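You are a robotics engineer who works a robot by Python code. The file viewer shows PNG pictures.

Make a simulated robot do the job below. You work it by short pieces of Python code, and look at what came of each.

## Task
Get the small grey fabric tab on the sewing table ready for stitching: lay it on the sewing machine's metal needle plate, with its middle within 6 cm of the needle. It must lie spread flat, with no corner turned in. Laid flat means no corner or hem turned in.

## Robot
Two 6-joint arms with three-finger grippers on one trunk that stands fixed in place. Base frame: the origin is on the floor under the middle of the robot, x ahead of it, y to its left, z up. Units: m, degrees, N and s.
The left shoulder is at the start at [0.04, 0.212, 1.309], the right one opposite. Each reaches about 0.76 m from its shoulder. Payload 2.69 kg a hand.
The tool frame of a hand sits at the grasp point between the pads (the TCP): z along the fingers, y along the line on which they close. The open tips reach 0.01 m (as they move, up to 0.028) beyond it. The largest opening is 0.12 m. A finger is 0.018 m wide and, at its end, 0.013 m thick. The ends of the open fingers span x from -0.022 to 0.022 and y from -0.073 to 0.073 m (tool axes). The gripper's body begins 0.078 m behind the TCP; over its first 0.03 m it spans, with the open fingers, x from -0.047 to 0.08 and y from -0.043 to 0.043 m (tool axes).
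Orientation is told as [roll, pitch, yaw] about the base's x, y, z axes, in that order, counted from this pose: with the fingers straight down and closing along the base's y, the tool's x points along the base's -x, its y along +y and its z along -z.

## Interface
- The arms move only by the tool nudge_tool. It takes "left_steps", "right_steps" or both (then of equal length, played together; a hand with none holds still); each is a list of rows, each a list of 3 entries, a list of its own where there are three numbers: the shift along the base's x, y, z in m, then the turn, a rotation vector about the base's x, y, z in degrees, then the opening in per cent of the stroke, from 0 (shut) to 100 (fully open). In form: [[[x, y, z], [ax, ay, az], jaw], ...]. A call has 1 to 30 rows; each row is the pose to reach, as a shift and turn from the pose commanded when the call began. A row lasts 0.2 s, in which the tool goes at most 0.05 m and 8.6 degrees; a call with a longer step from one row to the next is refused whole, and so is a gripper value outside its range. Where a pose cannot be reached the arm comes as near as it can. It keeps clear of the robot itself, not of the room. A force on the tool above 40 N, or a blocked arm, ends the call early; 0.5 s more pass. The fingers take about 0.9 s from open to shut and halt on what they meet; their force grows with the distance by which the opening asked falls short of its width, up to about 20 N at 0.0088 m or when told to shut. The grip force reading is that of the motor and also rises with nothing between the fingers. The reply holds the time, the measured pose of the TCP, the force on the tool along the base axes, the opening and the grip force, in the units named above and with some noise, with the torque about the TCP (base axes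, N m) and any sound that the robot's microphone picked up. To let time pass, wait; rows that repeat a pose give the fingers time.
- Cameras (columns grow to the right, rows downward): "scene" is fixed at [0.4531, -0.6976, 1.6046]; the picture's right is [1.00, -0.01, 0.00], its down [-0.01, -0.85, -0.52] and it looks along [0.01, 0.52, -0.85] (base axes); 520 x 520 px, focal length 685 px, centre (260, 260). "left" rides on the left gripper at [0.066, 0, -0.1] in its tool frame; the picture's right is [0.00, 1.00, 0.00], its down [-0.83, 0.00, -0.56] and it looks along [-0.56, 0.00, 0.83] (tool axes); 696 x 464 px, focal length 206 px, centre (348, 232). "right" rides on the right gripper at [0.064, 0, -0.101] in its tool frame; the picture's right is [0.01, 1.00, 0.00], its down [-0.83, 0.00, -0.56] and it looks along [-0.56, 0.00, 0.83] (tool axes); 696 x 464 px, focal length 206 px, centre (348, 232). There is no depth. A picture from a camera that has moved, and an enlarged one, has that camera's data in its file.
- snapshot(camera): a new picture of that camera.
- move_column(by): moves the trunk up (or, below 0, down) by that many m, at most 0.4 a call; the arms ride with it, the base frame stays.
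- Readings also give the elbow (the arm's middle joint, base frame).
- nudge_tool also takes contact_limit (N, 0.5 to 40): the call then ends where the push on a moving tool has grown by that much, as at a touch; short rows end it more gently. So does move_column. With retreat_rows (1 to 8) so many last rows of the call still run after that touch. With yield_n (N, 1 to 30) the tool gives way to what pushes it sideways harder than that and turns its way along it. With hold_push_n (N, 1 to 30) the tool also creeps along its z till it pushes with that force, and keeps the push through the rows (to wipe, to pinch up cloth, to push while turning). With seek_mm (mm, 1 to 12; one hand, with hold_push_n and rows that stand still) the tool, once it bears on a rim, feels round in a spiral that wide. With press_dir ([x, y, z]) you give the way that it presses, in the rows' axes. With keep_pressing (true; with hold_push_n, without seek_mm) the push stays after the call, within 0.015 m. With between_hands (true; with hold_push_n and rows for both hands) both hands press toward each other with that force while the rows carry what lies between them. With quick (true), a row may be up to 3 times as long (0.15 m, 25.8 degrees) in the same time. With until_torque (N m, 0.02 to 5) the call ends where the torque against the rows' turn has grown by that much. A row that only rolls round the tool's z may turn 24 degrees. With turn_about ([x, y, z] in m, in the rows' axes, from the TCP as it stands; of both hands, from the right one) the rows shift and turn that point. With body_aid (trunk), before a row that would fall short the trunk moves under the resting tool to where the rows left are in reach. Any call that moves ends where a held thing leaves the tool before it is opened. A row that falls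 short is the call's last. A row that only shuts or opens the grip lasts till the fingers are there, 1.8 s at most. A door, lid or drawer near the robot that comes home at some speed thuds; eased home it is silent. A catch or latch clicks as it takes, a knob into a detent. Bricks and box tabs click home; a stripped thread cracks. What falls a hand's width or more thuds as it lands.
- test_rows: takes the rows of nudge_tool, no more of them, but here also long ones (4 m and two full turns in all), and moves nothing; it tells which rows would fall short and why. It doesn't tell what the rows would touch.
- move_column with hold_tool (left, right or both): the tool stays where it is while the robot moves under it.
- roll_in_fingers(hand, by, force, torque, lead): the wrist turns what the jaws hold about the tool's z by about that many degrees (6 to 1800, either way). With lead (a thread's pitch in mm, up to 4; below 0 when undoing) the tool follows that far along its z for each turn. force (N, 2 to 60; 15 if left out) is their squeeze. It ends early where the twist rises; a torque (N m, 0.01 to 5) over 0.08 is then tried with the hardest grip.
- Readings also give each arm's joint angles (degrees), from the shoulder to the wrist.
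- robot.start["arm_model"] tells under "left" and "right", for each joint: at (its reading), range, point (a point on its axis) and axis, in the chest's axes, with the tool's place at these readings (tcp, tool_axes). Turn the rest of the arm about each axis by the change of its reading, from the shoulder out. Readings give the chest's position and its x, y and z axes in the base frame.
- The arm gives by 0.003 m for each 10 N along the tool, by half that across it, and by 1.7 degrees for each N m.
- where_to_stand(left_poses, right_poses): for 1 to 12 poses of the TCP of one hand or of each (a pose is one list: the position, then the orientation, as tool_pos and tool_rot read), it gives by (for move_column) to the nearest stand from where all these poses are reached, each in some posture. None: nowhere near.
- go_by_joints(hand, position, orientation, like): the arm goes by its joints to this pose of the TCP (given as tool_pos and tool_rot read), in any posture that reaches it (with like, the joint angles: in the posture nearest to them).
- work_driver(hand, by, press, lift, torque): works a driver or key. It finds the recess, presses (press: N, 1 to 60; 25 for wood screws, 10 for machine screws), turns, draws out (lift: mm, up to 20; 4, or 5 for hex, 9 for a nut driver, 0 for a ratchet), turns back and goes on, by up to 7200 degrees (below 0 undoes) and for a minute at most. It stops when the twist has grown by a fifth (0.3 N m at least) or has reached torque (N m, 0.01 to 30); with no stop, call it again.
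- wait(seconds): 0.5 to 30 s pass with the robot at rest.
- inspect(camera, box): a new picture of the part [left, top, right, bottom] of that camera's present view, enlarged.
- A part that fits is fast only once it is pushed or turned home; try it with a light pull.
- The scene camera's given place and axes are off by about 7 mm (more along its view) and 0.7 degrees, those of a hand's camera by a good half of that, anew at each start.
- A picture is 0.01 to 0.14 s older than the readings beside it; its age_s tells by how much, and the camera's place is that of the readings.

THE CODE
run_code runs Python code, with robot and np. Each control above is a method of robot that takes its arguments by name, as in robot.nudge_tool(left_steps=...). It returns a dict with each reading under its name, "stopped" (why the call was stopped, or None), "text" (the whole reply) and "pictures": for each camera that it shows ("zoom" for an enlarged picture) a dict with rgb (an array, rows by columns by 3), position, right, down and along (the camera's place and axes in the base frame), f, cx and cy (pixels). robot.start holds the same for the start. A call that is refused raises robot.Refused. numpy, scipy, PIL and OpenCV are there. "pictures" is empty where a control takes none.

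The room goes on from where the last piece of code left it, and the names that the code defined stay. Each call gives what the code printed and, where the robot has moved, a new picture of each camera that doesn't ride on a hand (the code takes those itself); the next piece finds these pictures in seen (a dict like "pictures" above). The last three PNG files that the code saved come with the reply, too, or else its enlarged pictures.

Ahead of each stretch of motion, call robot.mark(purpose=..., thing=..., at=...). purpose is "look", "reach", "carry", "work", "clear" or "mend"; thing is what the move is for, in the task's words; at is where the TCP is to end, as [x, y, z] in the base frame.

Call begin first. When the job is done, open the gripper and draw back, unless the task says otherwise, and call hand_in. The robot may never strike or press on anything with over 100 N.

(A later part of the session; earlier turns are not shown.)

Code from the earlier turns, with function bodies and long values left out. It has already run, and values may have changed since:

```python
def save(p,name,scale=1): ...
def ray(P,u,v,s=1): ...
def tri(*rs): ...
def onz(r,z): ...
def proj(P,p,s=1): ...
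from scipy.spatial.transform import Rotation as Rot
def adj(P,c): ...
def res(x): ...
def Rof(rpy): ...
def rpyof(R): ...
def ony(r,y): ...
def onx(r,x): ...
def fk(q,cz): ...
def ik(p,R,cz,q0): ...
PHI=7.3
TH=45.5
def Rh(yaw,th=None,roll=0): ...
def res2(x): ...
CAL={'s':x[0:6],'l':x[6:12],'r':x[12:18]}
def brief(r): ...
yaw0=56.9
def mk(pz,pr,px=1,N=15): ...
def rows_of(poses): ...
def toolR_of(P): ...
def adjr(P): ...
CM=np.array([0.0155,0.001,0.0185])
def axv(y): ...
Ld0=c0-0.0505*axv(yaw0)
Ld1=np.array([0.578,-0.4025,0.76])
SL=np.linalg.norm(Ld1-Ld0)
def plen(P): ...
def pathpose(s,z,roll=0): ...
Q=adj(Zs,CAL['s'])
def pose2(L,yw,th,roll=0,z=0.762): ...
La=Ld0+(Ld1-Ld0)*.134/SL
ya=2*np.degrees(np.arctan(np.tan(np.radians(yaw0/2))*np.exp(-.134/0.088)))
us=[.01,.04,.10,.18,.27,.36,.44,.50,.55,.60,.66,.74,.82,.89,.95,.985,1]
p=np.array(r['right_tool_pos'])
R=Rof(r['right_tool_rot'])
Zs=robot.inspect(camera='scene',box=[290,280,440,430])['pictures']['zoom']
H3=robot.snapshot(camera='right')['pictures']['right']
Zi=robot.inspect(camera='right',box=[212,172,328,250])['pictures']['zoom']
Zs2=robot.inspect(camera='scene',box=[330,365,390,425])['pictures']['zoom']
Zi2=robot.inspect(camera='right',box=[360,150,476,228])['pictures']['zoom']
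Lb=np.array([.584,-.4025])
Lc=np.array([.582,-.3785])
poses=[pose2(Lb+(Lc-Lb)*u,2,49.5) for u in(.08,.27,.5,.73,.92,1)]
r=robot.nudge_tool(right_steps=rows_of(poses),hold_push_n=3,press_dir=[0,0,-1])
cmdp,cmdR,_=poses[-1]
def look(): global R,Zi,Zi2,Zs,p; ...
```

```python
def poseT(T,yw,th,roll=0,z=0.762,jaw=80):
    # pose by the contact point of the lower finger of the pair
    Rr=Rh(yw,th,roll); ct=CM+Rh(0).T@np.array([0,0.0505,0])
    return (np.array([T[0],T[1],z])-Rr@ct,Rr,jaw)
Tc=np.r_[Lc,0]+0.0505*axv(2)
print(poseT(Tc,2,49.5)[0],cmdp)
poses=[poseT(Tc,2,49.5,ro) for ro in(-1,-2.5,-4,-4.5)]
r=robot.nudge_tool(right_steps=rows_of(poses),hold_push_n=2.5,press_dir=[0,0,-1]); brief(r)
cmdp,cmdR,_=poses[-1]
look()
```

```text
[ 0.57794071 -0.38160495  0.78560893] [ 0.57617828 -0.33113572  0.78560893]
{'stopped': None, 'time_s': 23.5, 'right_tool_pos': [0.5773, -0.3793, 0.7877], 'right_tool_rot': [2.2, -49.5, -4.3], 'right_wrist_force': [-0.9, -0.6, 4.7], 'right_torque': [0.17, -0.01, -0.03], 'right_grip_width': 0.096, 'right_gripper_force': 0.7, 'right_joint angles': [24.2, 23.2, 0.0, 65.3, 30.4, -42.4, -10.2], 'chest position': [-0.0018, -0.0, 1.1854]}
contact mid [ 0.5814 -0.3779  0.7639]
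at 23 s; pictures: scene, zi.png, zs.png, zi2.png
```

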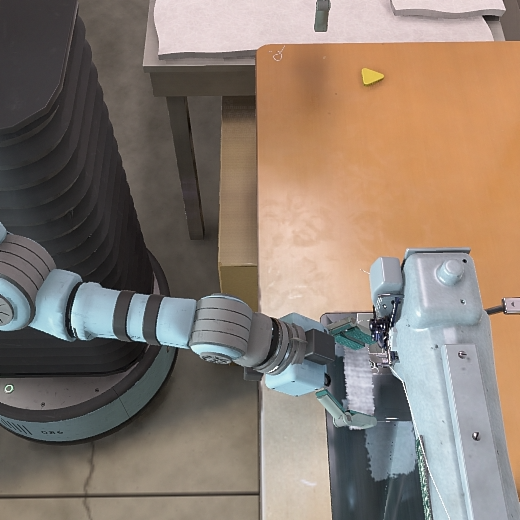

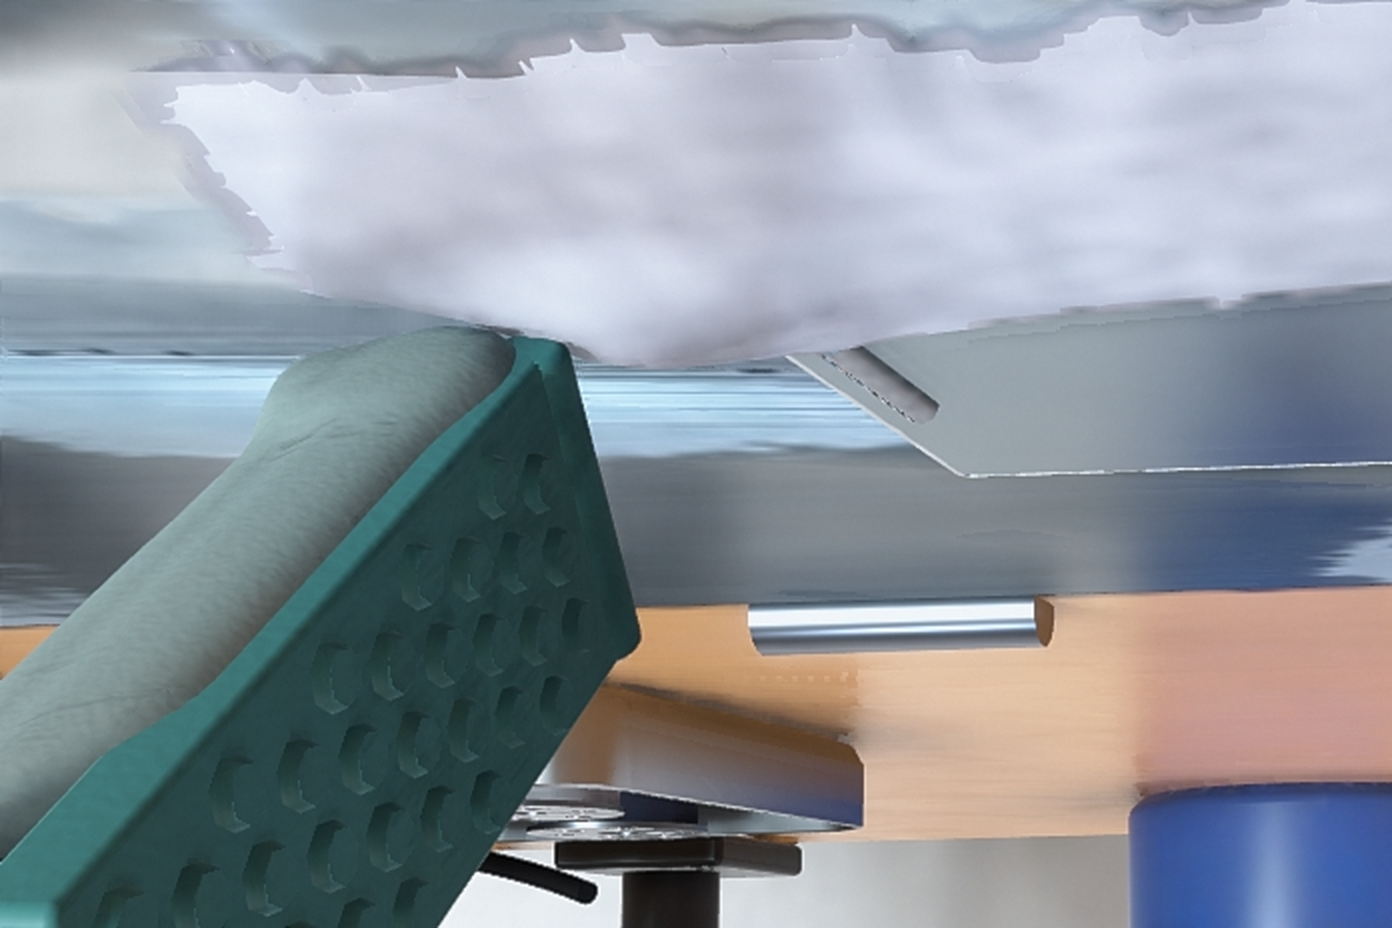

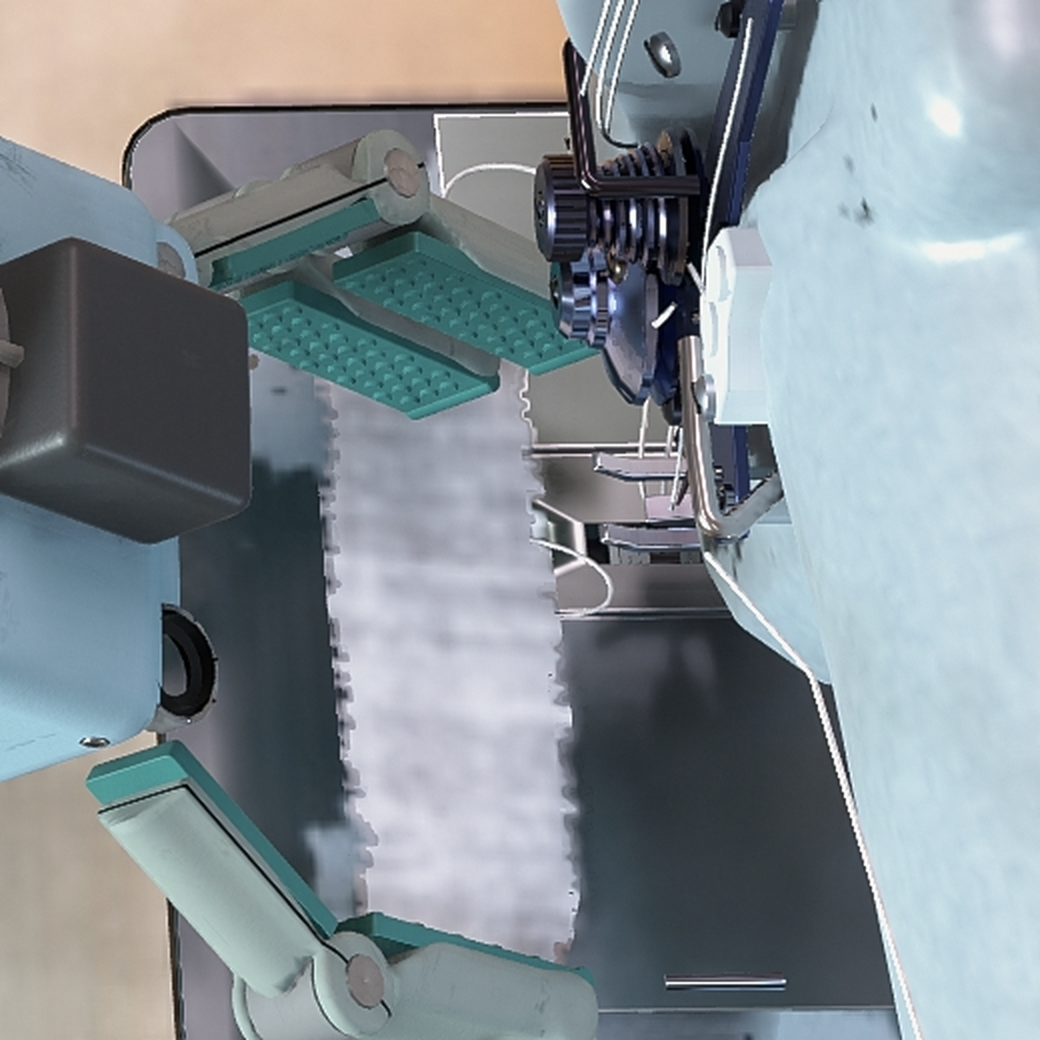

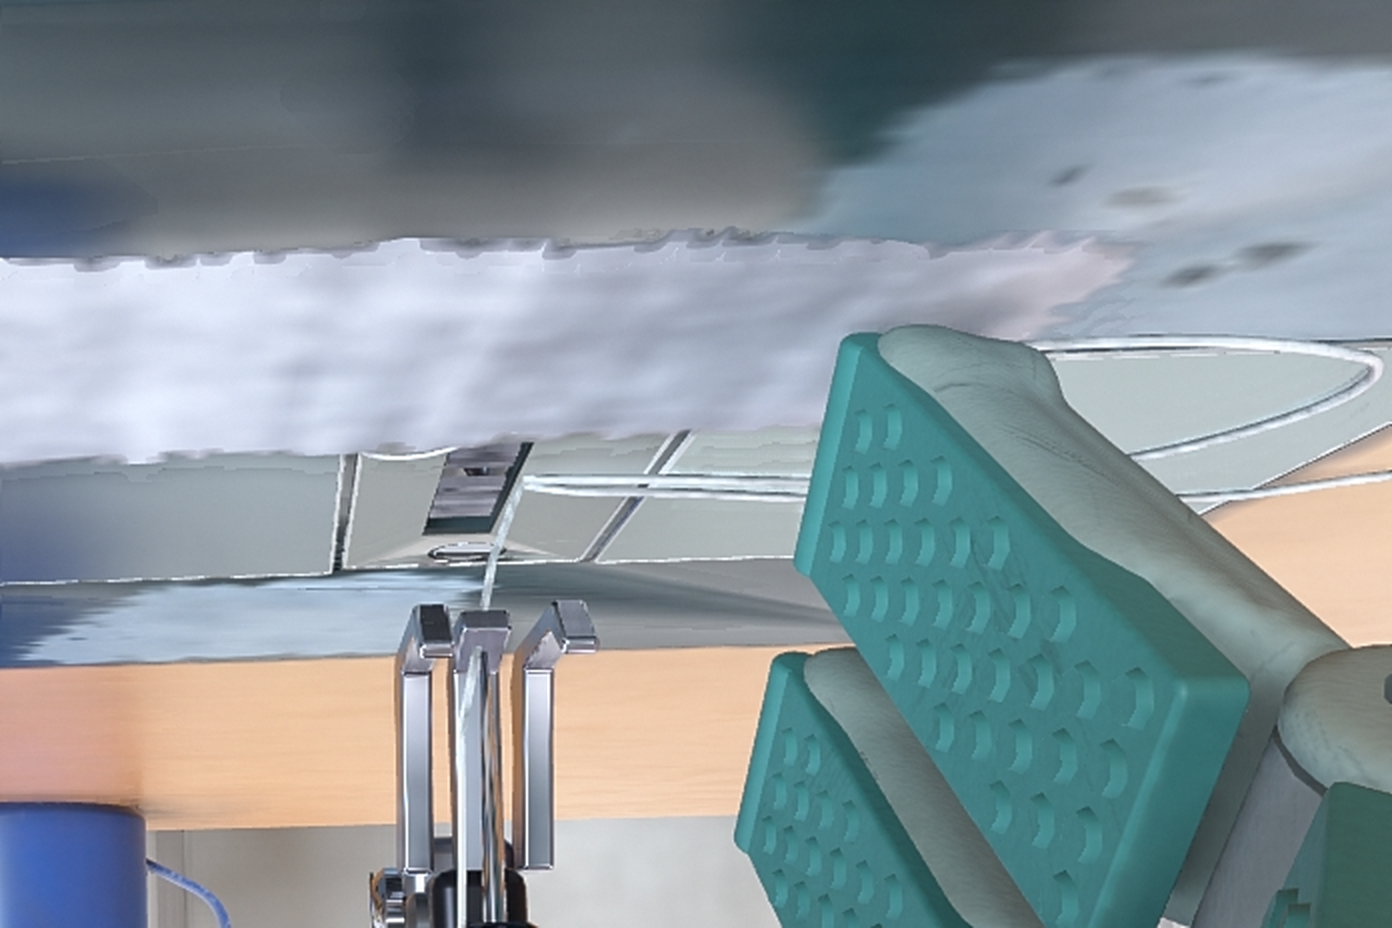

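```python
Zs2=robot.inspect(camera='scene',box=[330,395,390,455])['pictures']['zoom']; save(Zs2,'zs.png',2)
print(cmdp, rpyof(cmdR), Tc, p+R@[.0085,-.05,.019], p+R@[.0215,.05,.019], p+R@[-.0215,.048,.019])
```

```text
[ 0.57787031 -0.37958904  0.78973068] [  1.63668655 -49.63081293  -3.98146141] [ 0.58023758 -0.32803076  0.        ] [ 0.58395558 -0.42917319  0.76765959] [ 0.58011805 -0.32867628  0.7602674 ] [ 0.60787408 -0.33276743  0.79291499]
at 23 s; pictures: zs.png
```

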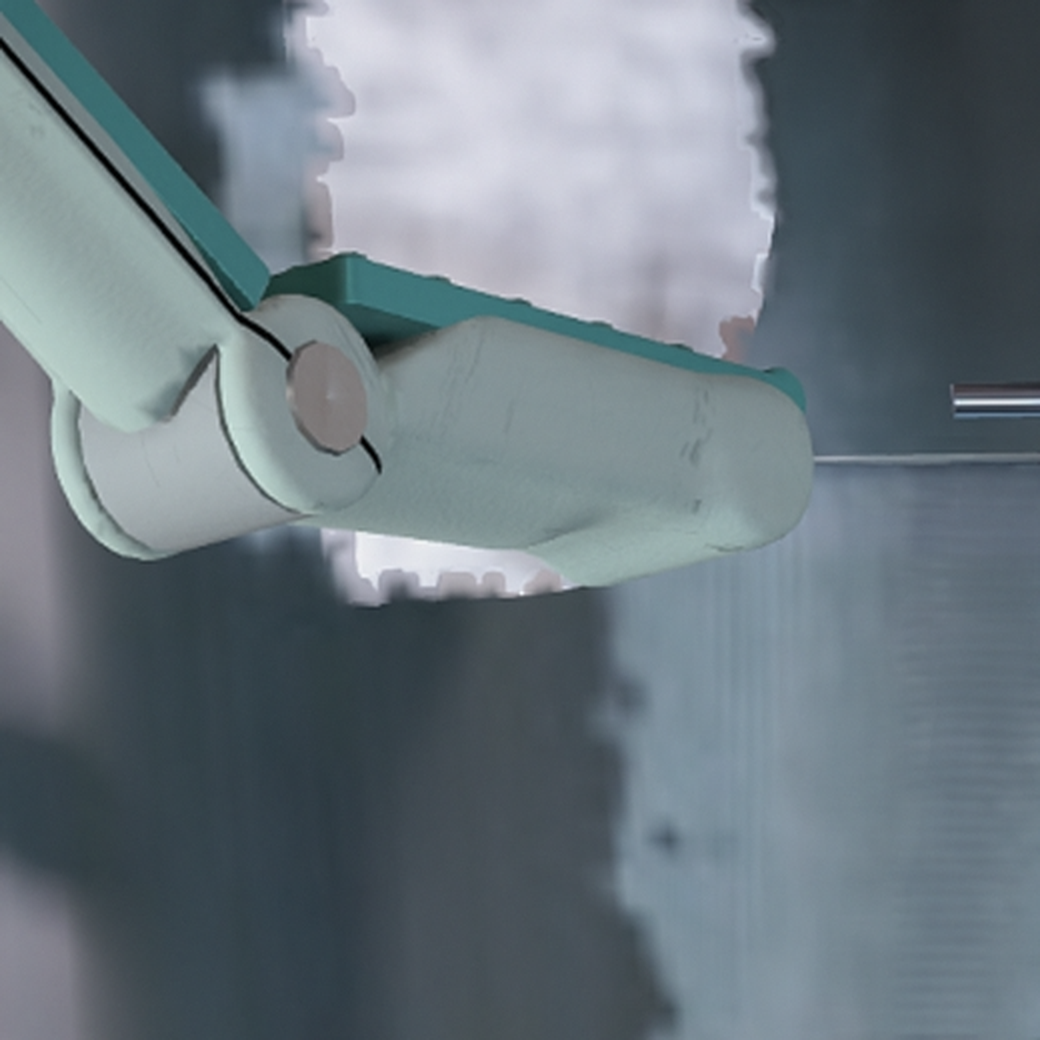

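```python
def go(poses,**kw):
    global r,cmdp,cmdR
    rows=rows_of(poses); assert np.linalg.norm(rows[0][0])<0.012, rows[0]
    r=robot.nudge_tool(right_steps=rows,**kw); brief(r)
    if 'sound' in r['text']: print(r['text'])
    cmdp,cmdR,_=poses[-1]
Td=np.array([0.578,-0.294,0])
poses=[poseT(Tc+(Td-Tc)*u,2,49.5,ro) for u,ro in((.04,-6.5),(.15,-8.5),(.33,-9.5),(.55,-10),(.76,-10),(.93,-10),(1,-10))]
robot.mark(purpose='mend',thing='tucked corner of the small grey fabric tab',at=poses[-1][0].round(4).tolist())
go(poses,hold_push_n=3,press_dir=[0,0,-1])
def look():
    global p,R,Zi,Zs,Zi2
    p=np.array(r['right_tool_pos']);R=Rof(r['right_tool_rot']); print('contact mid',(p+R@CM).round(4))
    Zi=robot.inspect(camera='right',box=[212,150,328,228])['pictures']['zoom']; save(Zi,'zi.png',2)
    Zs=robot.inspect(camera='scene',box=[305,305,430,430])['pictures']['zoom']; save(Zs,'zs.png',2)
    Zi2=robot.inspect(camera='right',box=[200,110,490,270])['pictures']['zoom']; save(Zi2,'zi2.png',2)
look()
```

```text
{'stopped': None, 'time_s': 25.2, 'right_tool_pos': [0.5761, -0.3432, 0.7922], 'right_tool_rot': [-6.7, -50.0, 2.6], 'right_wrist_force': [-0.1, -0.8, 3.9], 'right_torque': [0.14, -0.01, -0.02], 'right_grip_width': 0.0969, 'right_gripper_force': 0.1, 'right_joint angles': [21.4, 16.9, 0.0, 73.7, 14.0, -45.5, -3.4], 'chest position': [-0.0018, -0.0006, 1.1853]}
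contact mid [ 0.5803 -0.3442  0.7684]
at 25 s; pictures: scene, zi.png, zs.png, zi2.png
```

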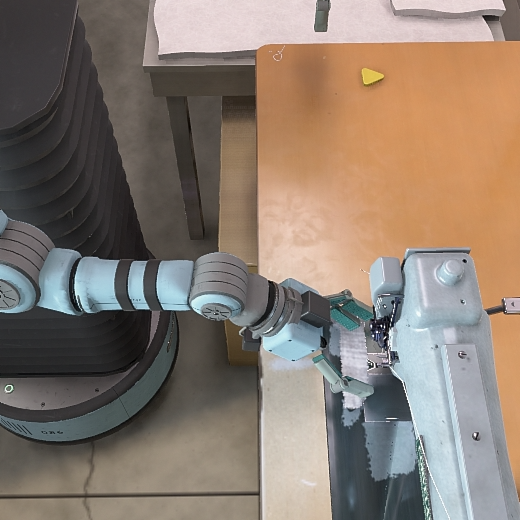

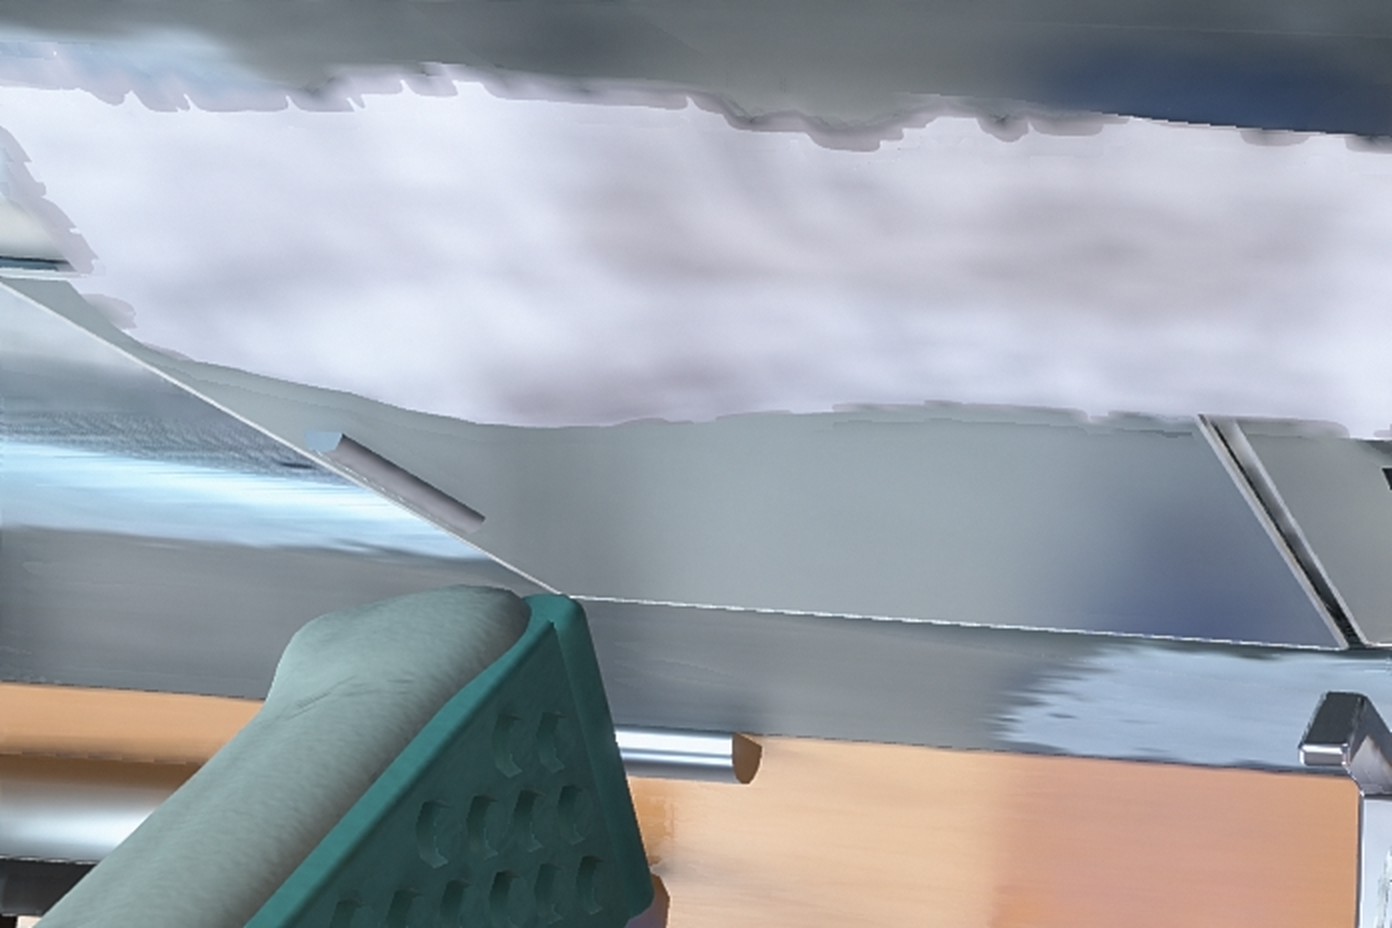

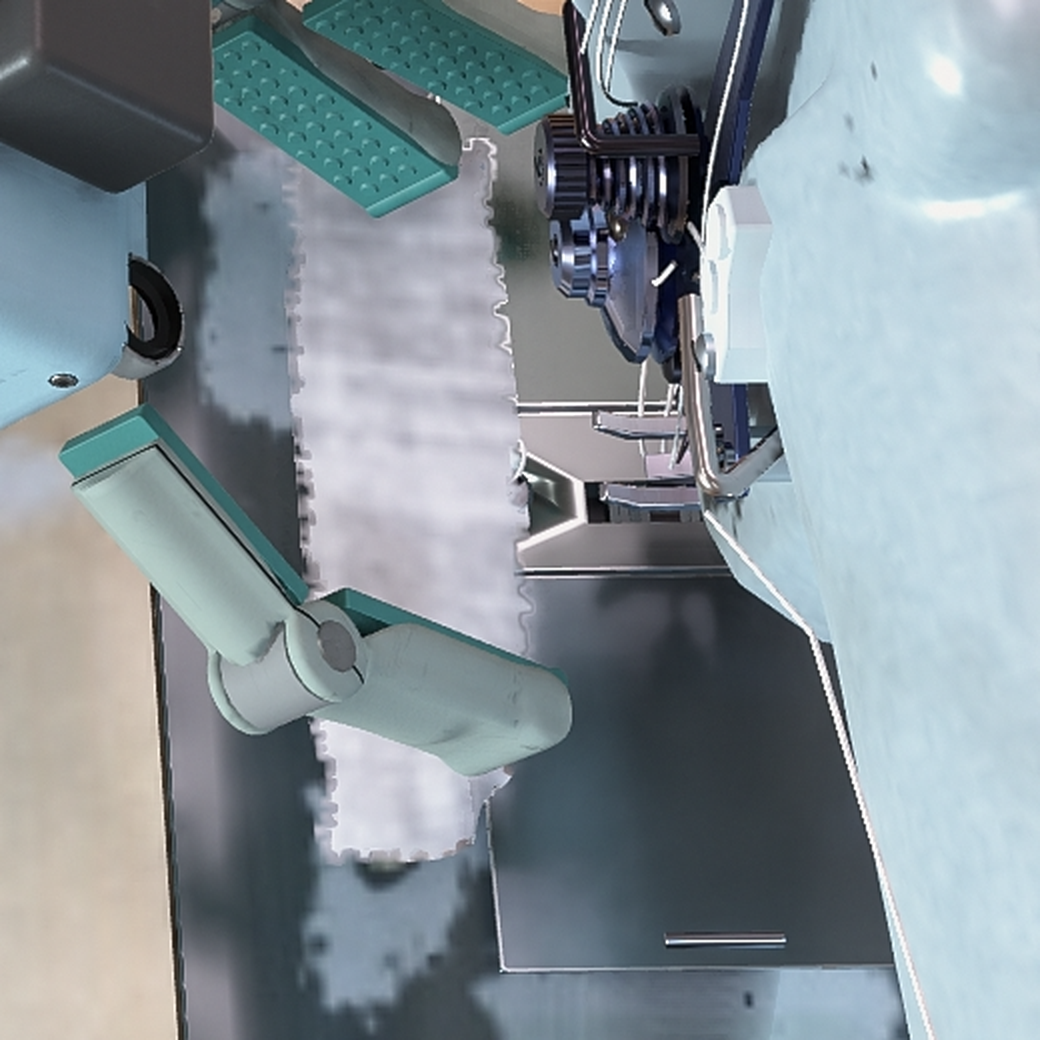

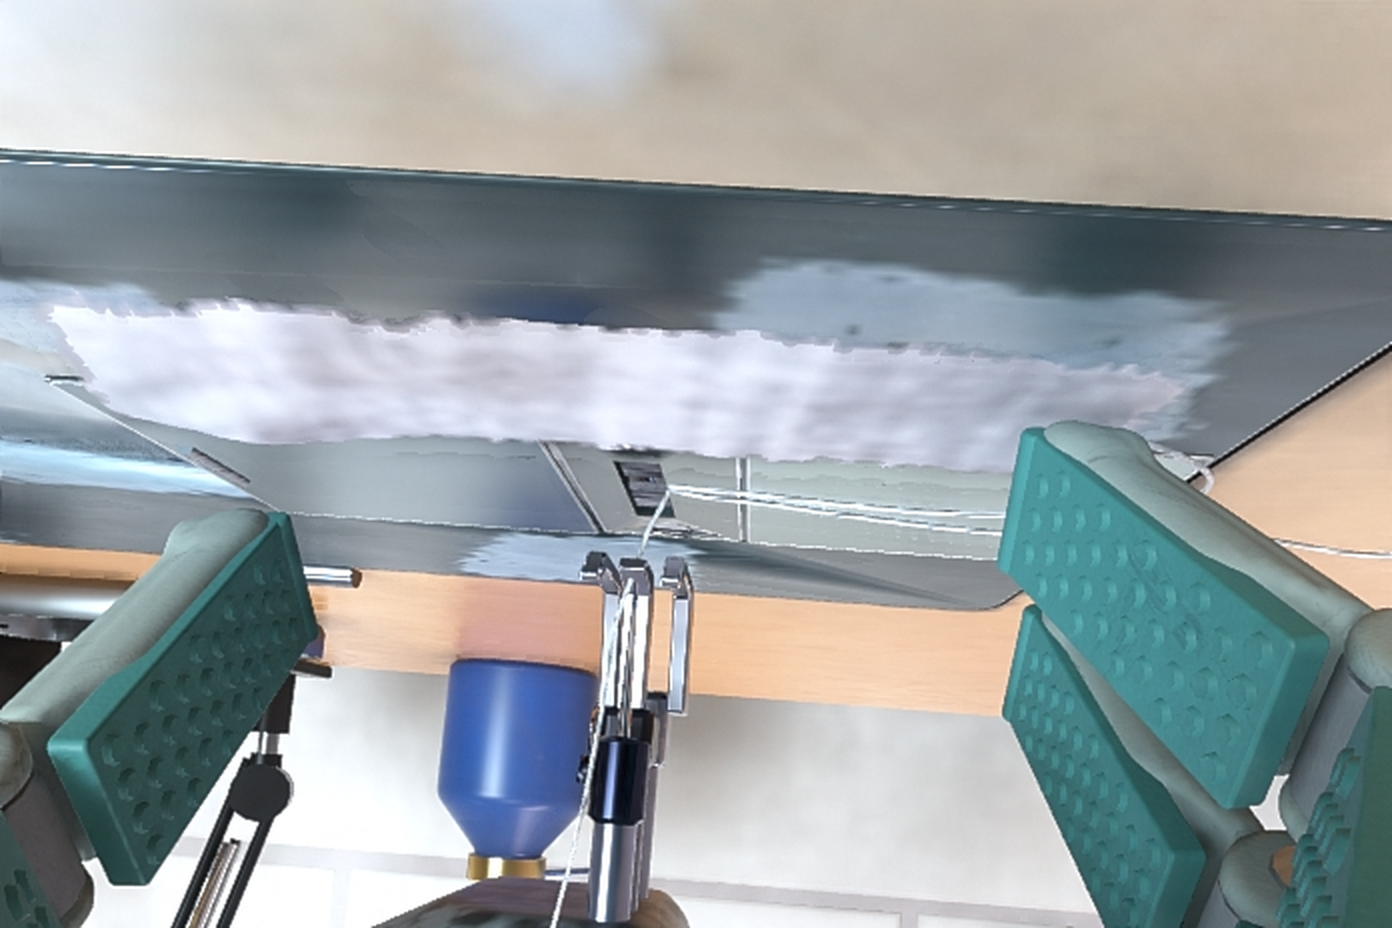

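```python
Zs2=robot.inspect(camera='scene',box=[335,380,380,425])['pictures']['zoom']; save(Zs2,'zs.png',2)
Zi=robot.inspect(camera='right',box=[190,140,306,218])['pictures']['zoom']; save(Zi,'zi.png',2)
Q=adj(Zs,CAL['s'])
for u,v in((325,862),(472,852),(485,805),(515,775),(535,650),(495,140),(285,180)): print(onz(ray(Q,u,v,2),.762).round(4))
```

```text
[ 0.5583 -0.4115  0.762 ]
[ 0.581  -0.4101  0.762 ]
[ 0.5836 -0.4027  0.762 ]
[ 0.5887 -0.3979  0.762 ]
[ 0.5936 -0.3776  0.762 ]
[ 0.5951 -0.2894  0.762 ]
[ 0.5601 -0.2962  0.762 ]
at 25 s; pictures: zs.png, zi.png
```

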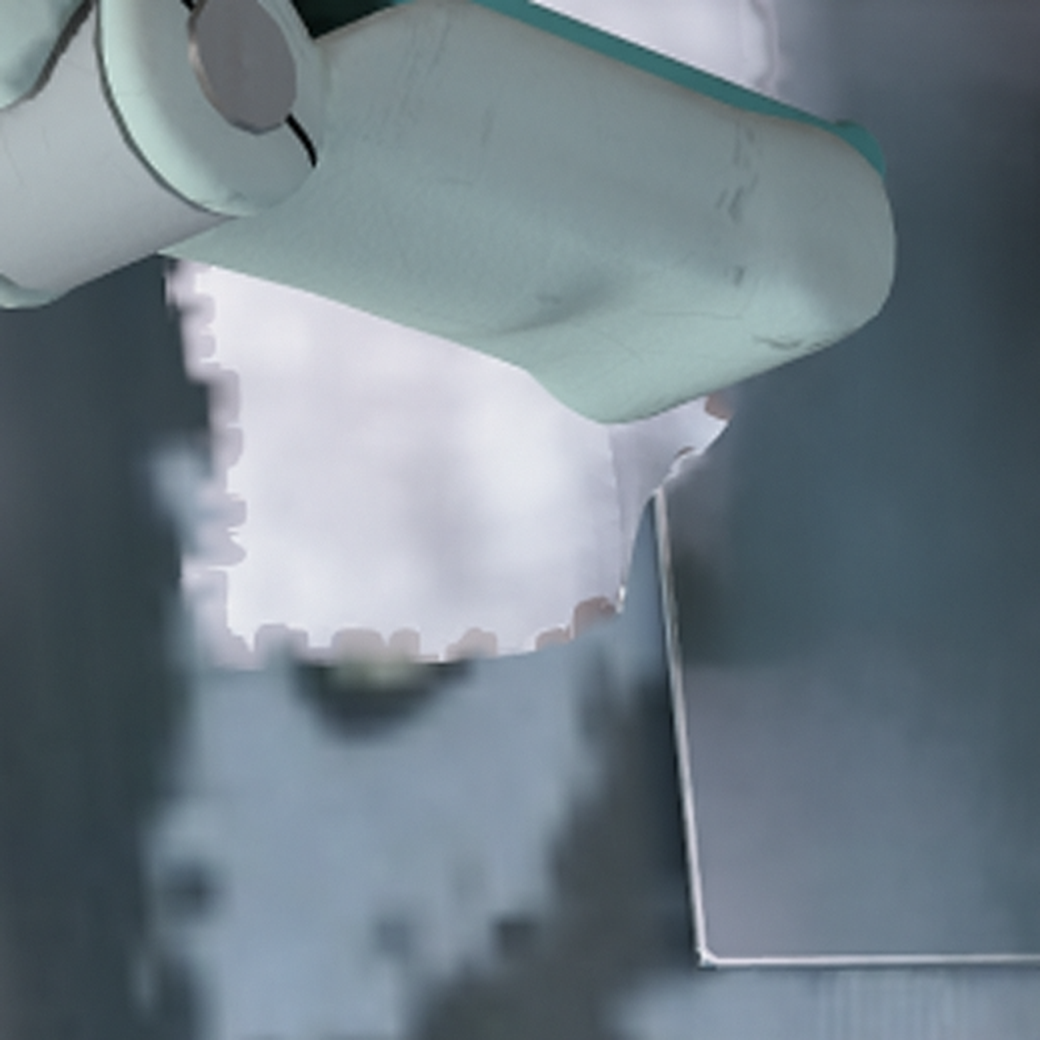

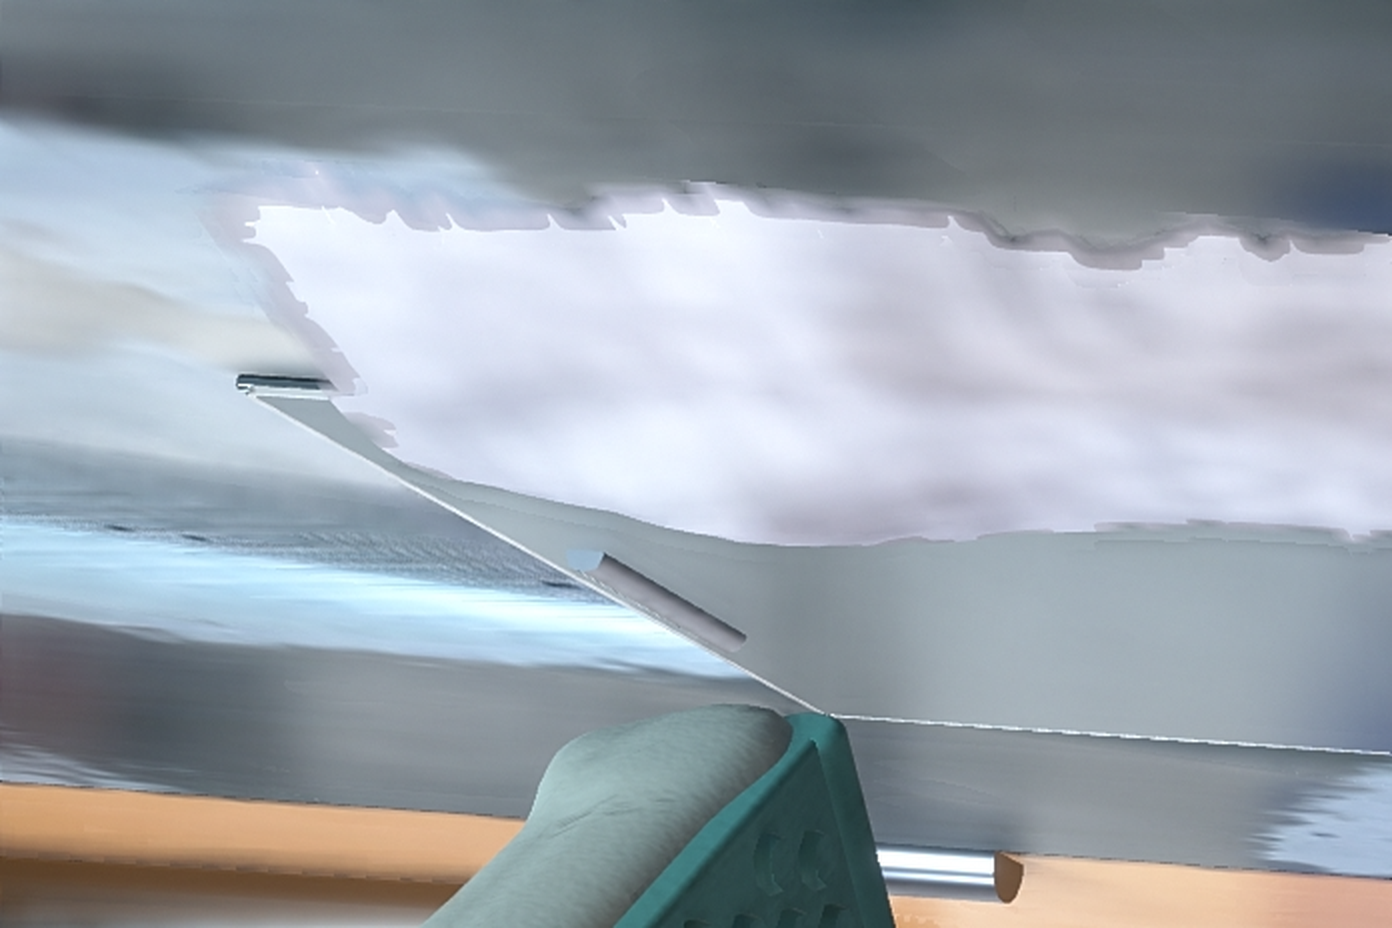

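```python
Qs=adj(Zs2,CAL['s']); Qr=adjr(Zi)
print('plate corner',tri(ray(Qs,703,962,2),ray(Qr,240,388,2)))
print('C',tri(ray(Qs,205,660,2),ray(Qr,205,200,2)))
for a in((360,385),(395,445),(440,478),(500,490)):
    print('fold end',a,tri(ray(Qs,620,602,2),ray(Qr,*a,2)))
for a in((560,503),(620,513),(700,537),(770,546),(850,547)):
    print('far',a,tri(ray(Qs,730,420,2),ray(Qr,*a,2)))
```

```text
plate corner (array([ 0.5846, -0.428 ,  0.7606]), [0.0004, 0.0004])
C (array([ 0.5587, -0.4107,  0.7616]), [0.0007, 0.0007])
fold end (360, 385) (array([ 0.5784, -0.4122,  0.7646]), [0.0036, 0.0036])
fold end (395, 445) (array([ 0.579 , -0.4118,  0.7666]), [0.0023, 0.0023])
fold end (440, 478) (array([ 0.5797, -0.4111,  0.7673]), [0.0012, 0.0012])
fold end (500, 490) (array([ 0.5806, -0.4099,  0.7667]), [0.0001, 0.0001])
far (560, 503) (array([ 0.5844, -0.4041,  0.7685]), [0.0045, 0.0045])
far (620, 513) (array([ 0.5853, -0.4028,  0.7678]), [0.0032, 0.0032])
far (700, 537) (array([ 0.5866, -0.4011,  0.7674]), [0.0014, 0.0014])
far (770, 546) (array([ 0.5876, -0.3994,  0.7665]), [0.0002, 0.0002])
far (850, 547) (array([ 0.5888, -0.3974,  0.7651]), [0.0018, 0.0018])
at 25 s; pictures: none, as the robot has not moved
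```

```python
def ztip(w): return 0.028-0.0658+np.sqrt(0.0658**2-(w/2-0.0148)**2)
def poseT(T,yw,th,roll=0,jaw=80,z=0.762):
    w=0.12*jaw/100; ph=np.degrees(np.arctan(0.013/(w+0.005)))
    Rr=Rh(yw,th,roll)@Rot.from_euler('z',ph-PHI,degrees=True).as_matrix()
    ct=np.array([0.0219,w/2+0.0031,ztip(w)-0.0005])
    return (np.array([T[0],T[1],z])-Rr@ct,Rr,jaw)
chk=poseT(Td,2,49.5,-10); print(chk[0]-cmdp); assert np.linalg.norm(chk[0]-cmdp)<0.0006
way=[(.578,-.294,2,-9,77),(.578,-.294,1.5,-7,73),(.578,-.294,1,-4.5,69),(.578,-.294,.5,-2.2,65),(.578,-.294,0,-.7,65),(.578,-.295,0,0,65),
(.578,-.299,0,0,65),(.578,-.306,0,0,65),(.578,-.314,0,0,65),(.578,-.321,0,0,65),(.578,-.326,.7,0,65),(.579,-.328,2.5,0,65),(.580,-.328,4.7,0,65),(.581,-.328,6.3,0,65)]
poses=[poseT((a,b),yw,49.5,ro,j) for a,b,yw,ro,j in way]
print(np.round([q[0] for q in poses],4))
robot.mark(purpose='mend',thing='tucked corner of the small grey fabric tab',at=poses[-1][0].round(4).tolist())
go(poses,hold_push_n=3.5,press_dir=[0,0,-1])
def look(box=[305,320,430,445]):
    global p,R,Zi,Zs,Zi2
    p=np.array(r['right_tool_pos']);R=Rof(r['right_tool_rot']); print('err',(p-cmdp).round(4))
    Zs=robot.inspect(camera='scene',box=box)['pictures']['zoom']; save(Zs,'zs.png',2)
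    Zi2=robot.inspect(camera='right',box=[190,120,480,280])['pictures']['zoom']; save(Zi2,'zi2.png',2)
look()
```

```text
[-3.93970355e-05 -2.28325598e-05 -2.80132288e-05]
[[ 0.5747 -0.3415  0.794 ]
 [ 0.5733 -0.3402  0.7929]
 [ 0.572  -0.3392  0.7914]
 [ 0.5708 -0.338   0.7901]
 [ 0.5704 -0.3387  0.7889]
 [ 0.5704 -0.34    0.7884]
 [ 0.5704 -0.344   0.7884]
 [ 0.5704 -0.351   0.7884]
 [ 0.5704 -0.359   0.7884]
 [ 0.5704 -0.366   0.7884]
 [ 0.571  -0.3711  0.7884]
 [ 0.5734 -0.3733  0.7884]
 [ 0.5761 -0.3735  0.7884]
 [ 0.5784 -0.3735  0.7884]]
{'stopped': None, 'time_s': 28.4, 'right_tool_pos': [0.5787, -0.3725, 0.7897], 'right_tool_rot': [9.7, -48.7, -7.0], 'right_wrist_force': [-1.0, 0.6, 5.4], 'right_torque': [-0.19, -0.03, -0.03], 'right_grip_width': 0.0783, 'right_gripper_force': 0.6, 'right_joint angles': [25.5, 24.6, 0.0, 62.4, 40.9, -43.3, -16.7], 'chest position': [0.0005, 0.0003, 1.1867]}
err [0.0003 0.001  0.0013]
at 29 s; pictures: scene, zs.png, zi2.png
```

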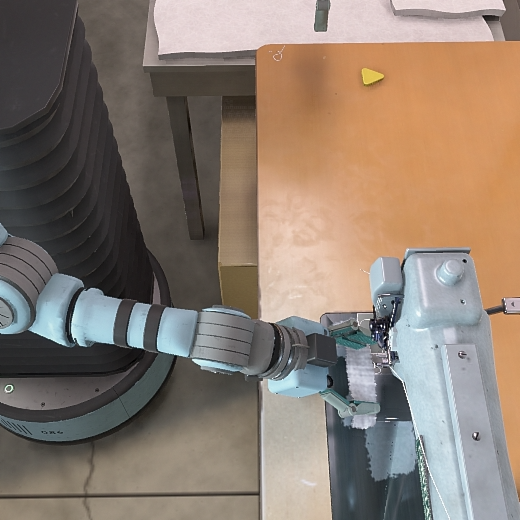

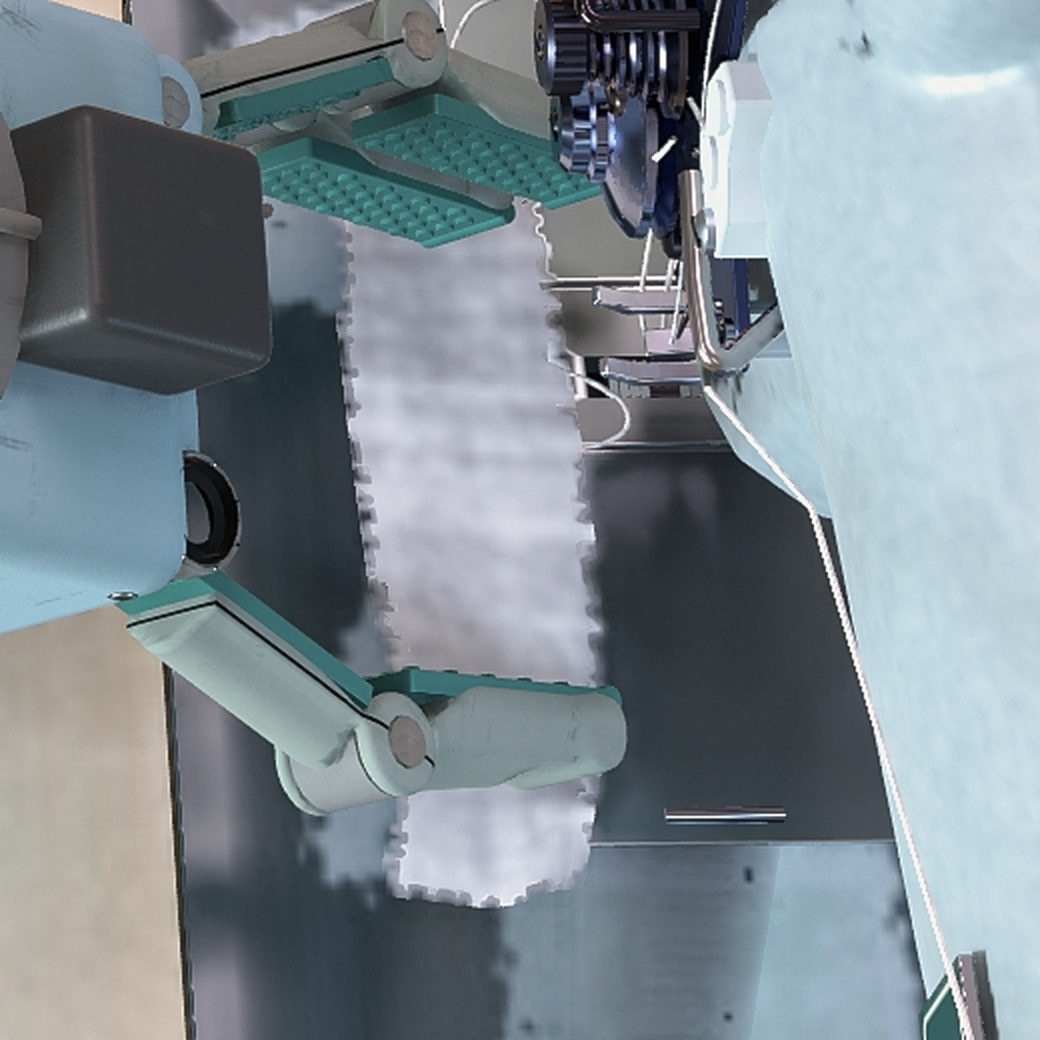

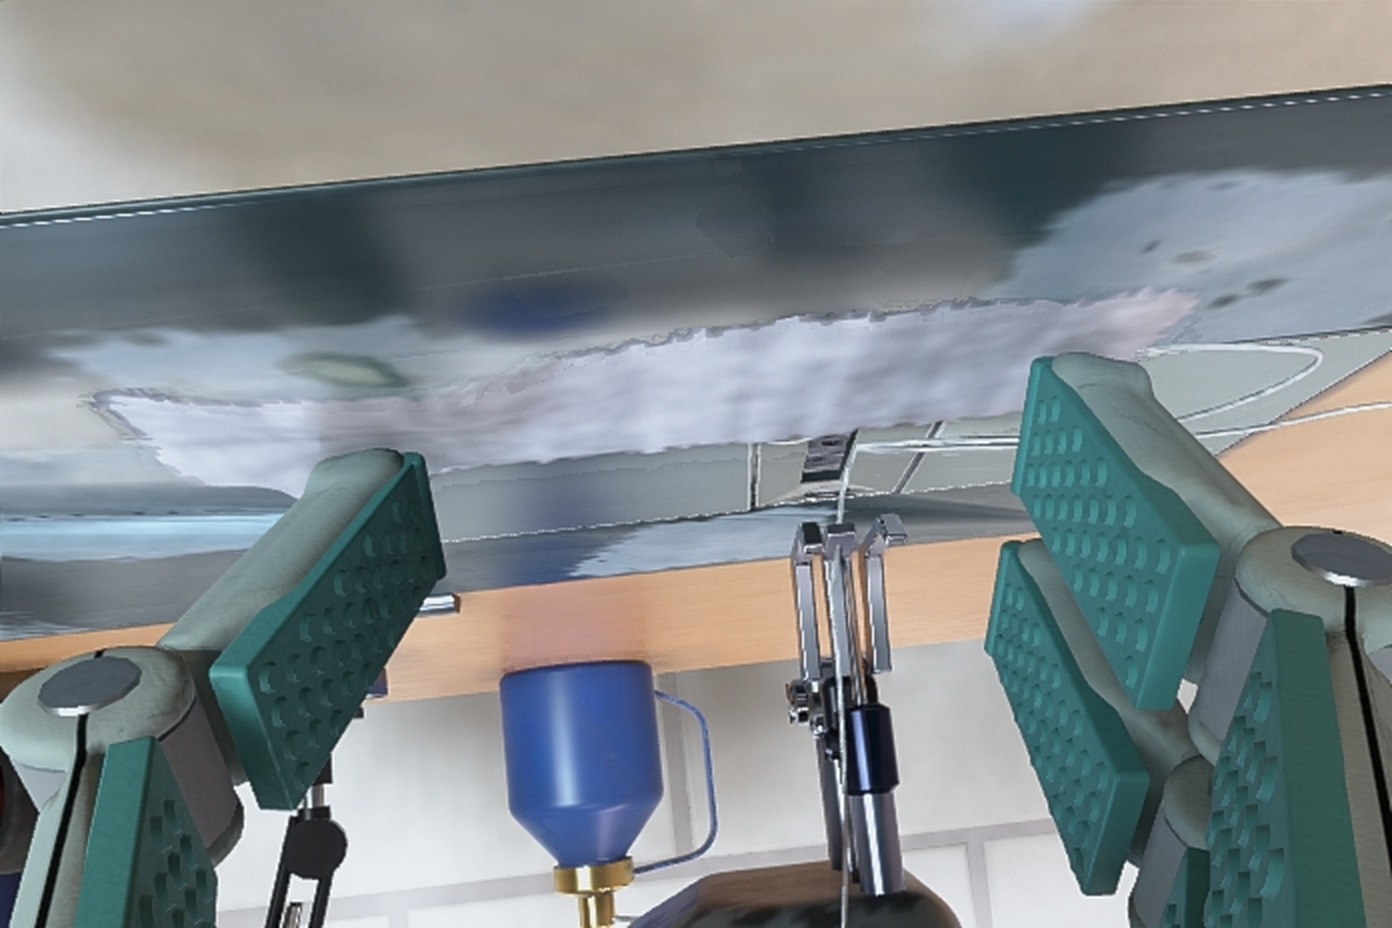

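```python
Zs2=robot.inspect(camera='scene',box=[342,398,387,443])['pictures']['zoom']; save(Zs2,'zs.png',2)
Zi=robot.inspect(camera='right',box=[190,180,306,258])['pictures']['zoom']; save(Zi,'zi.png',2)
Q=adj(Zs,CAL['s'])
for u,v in((392,897),(505,908),(580,885),(595,830),(603,640),(383,640)): print(onz(ray(Q,u,v,2),.762).round(4))
```

```text
[ 0.5667 -0.4365  0.762 ]
[ 0.5836 -0.4384  0.762 ]
[ 0.5952 -0.4349  0.762 ]
[ 0.5983 -0.4265  0.762 ]
[ 0.6024 -0.3964  0.762 ]
[ 0.5684 -0.3961  0.762 ]
at 29 s; pictures: zs.png, zi.png
```

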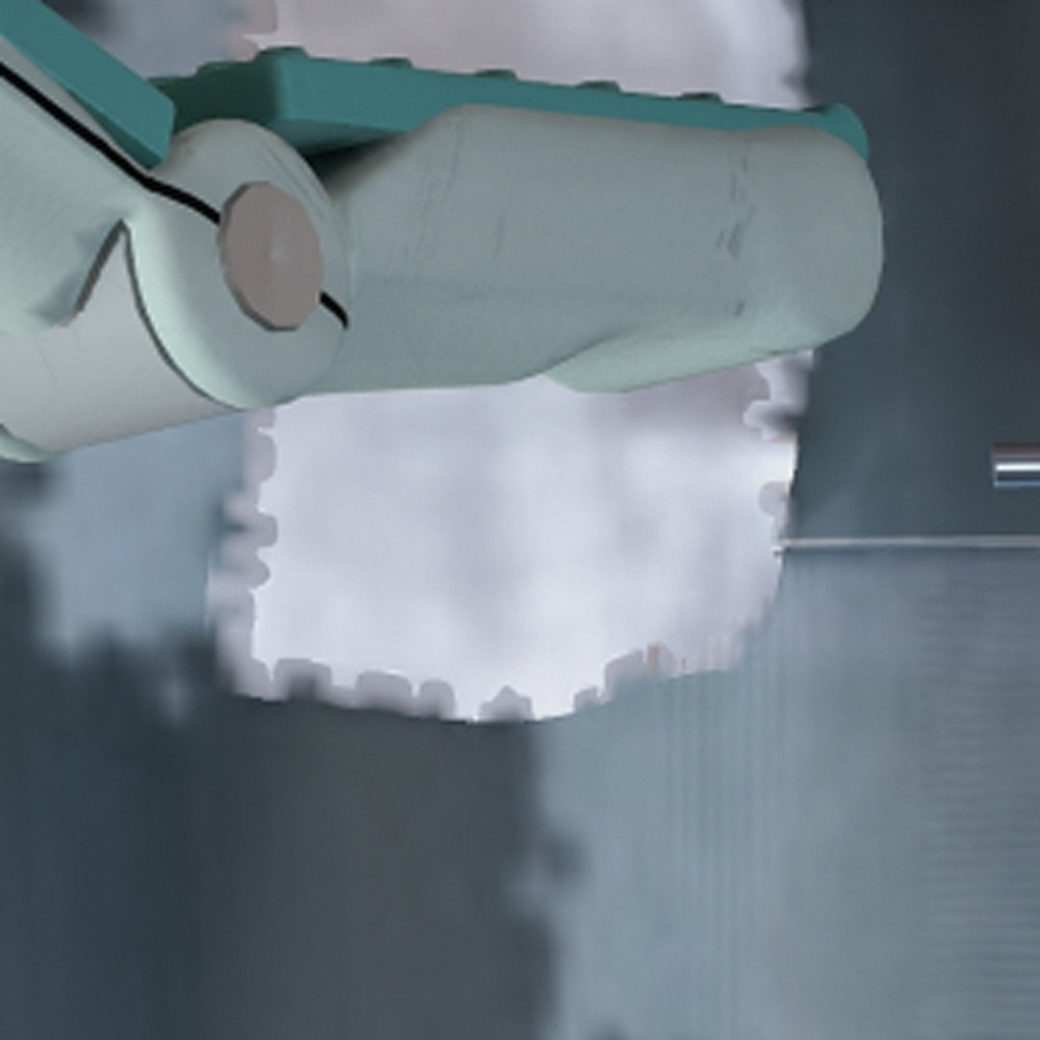

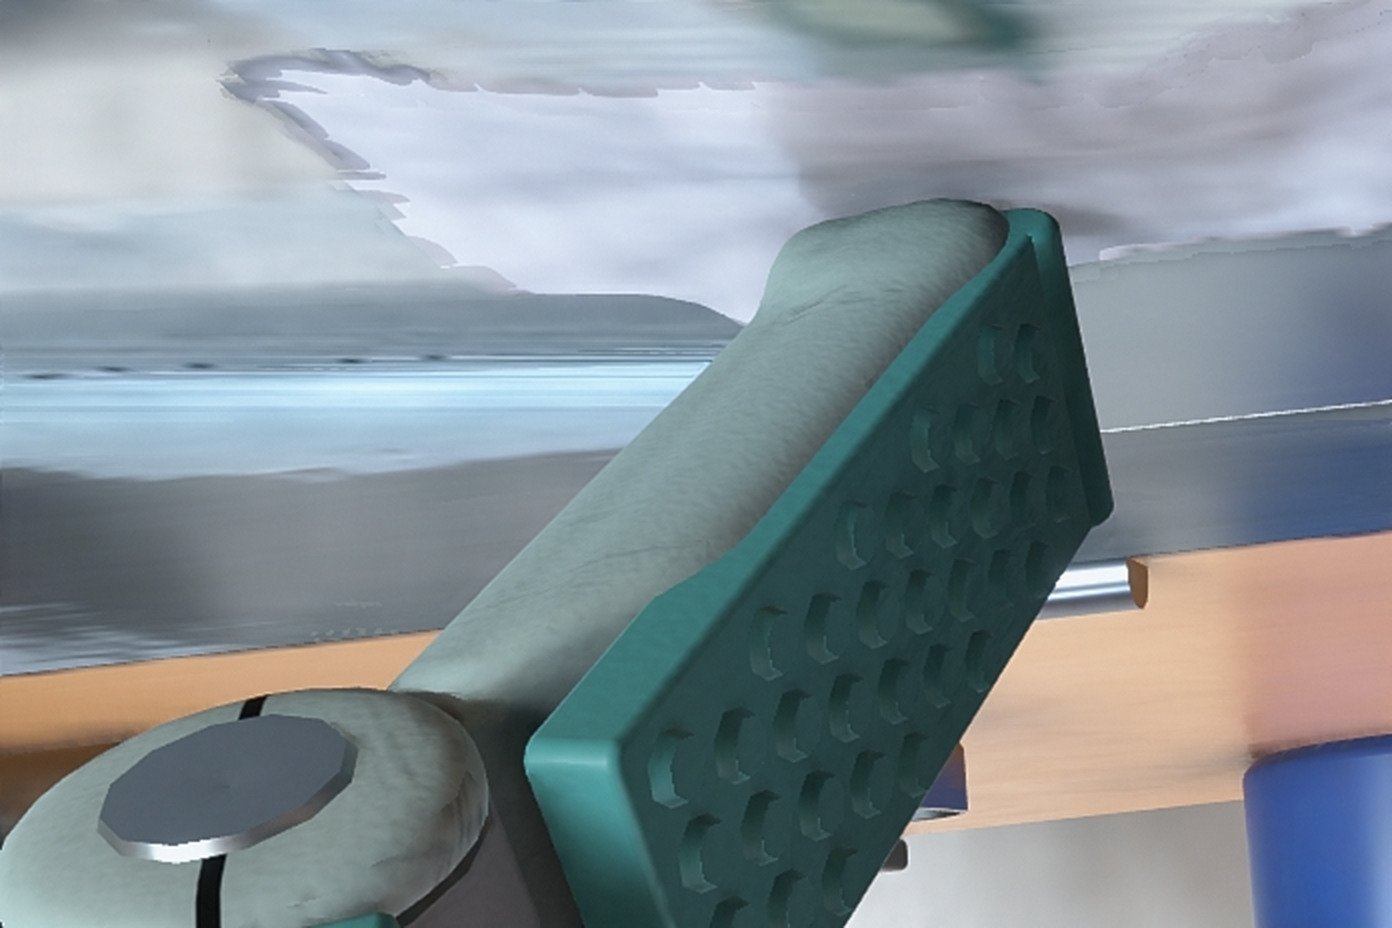

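```python
Te=np.array([.581,-.328]); Tf=np.array([.596,-.298])
poses=[poseT(Te+(Tf-Te)*[u**1.25,u],6.3,49.5,ro,65) for u,ro in((.03,-.6),(.11,-.8),(.23,-.8),(.36,-.7),(.49,-.4),(.62,-.2),(.75,-.1),(.87,-.1),(.96,-.1),(1,-.1))]
robot.mark(purpose='carry',thing='small grey fabric tab',at=poses[-1][0].round(4).tolist())
go(poses,hold_push_n=3.5,press_dir=[0,0,-1])
look([310,305,435,430])
```

```text
{'stopped': None, 'time_s': 31.1, 'right_tool_pos': [0.5931, -0.3444, 0.7884], 'right_tool_rot': [9.9, -49.1, -7.0], 'right_wrist_force': [0.5, -1.0, 2.8], 'right_torque': [-0.14, -0.05, -0.02], 'right_grip_width': 0.0783, 'right_gripper_force': 0.6, 'right_joint angles': [27.5, 20.2, 0.0, 61.7, 35.0, -43.2, -14.3], 'chest position': [0.0002, 0.0, 1.1866]}
err [-0.0003 -0.0009 -0.    ]
at 31 s; pictures: scene, zs.png, zi2.png
```

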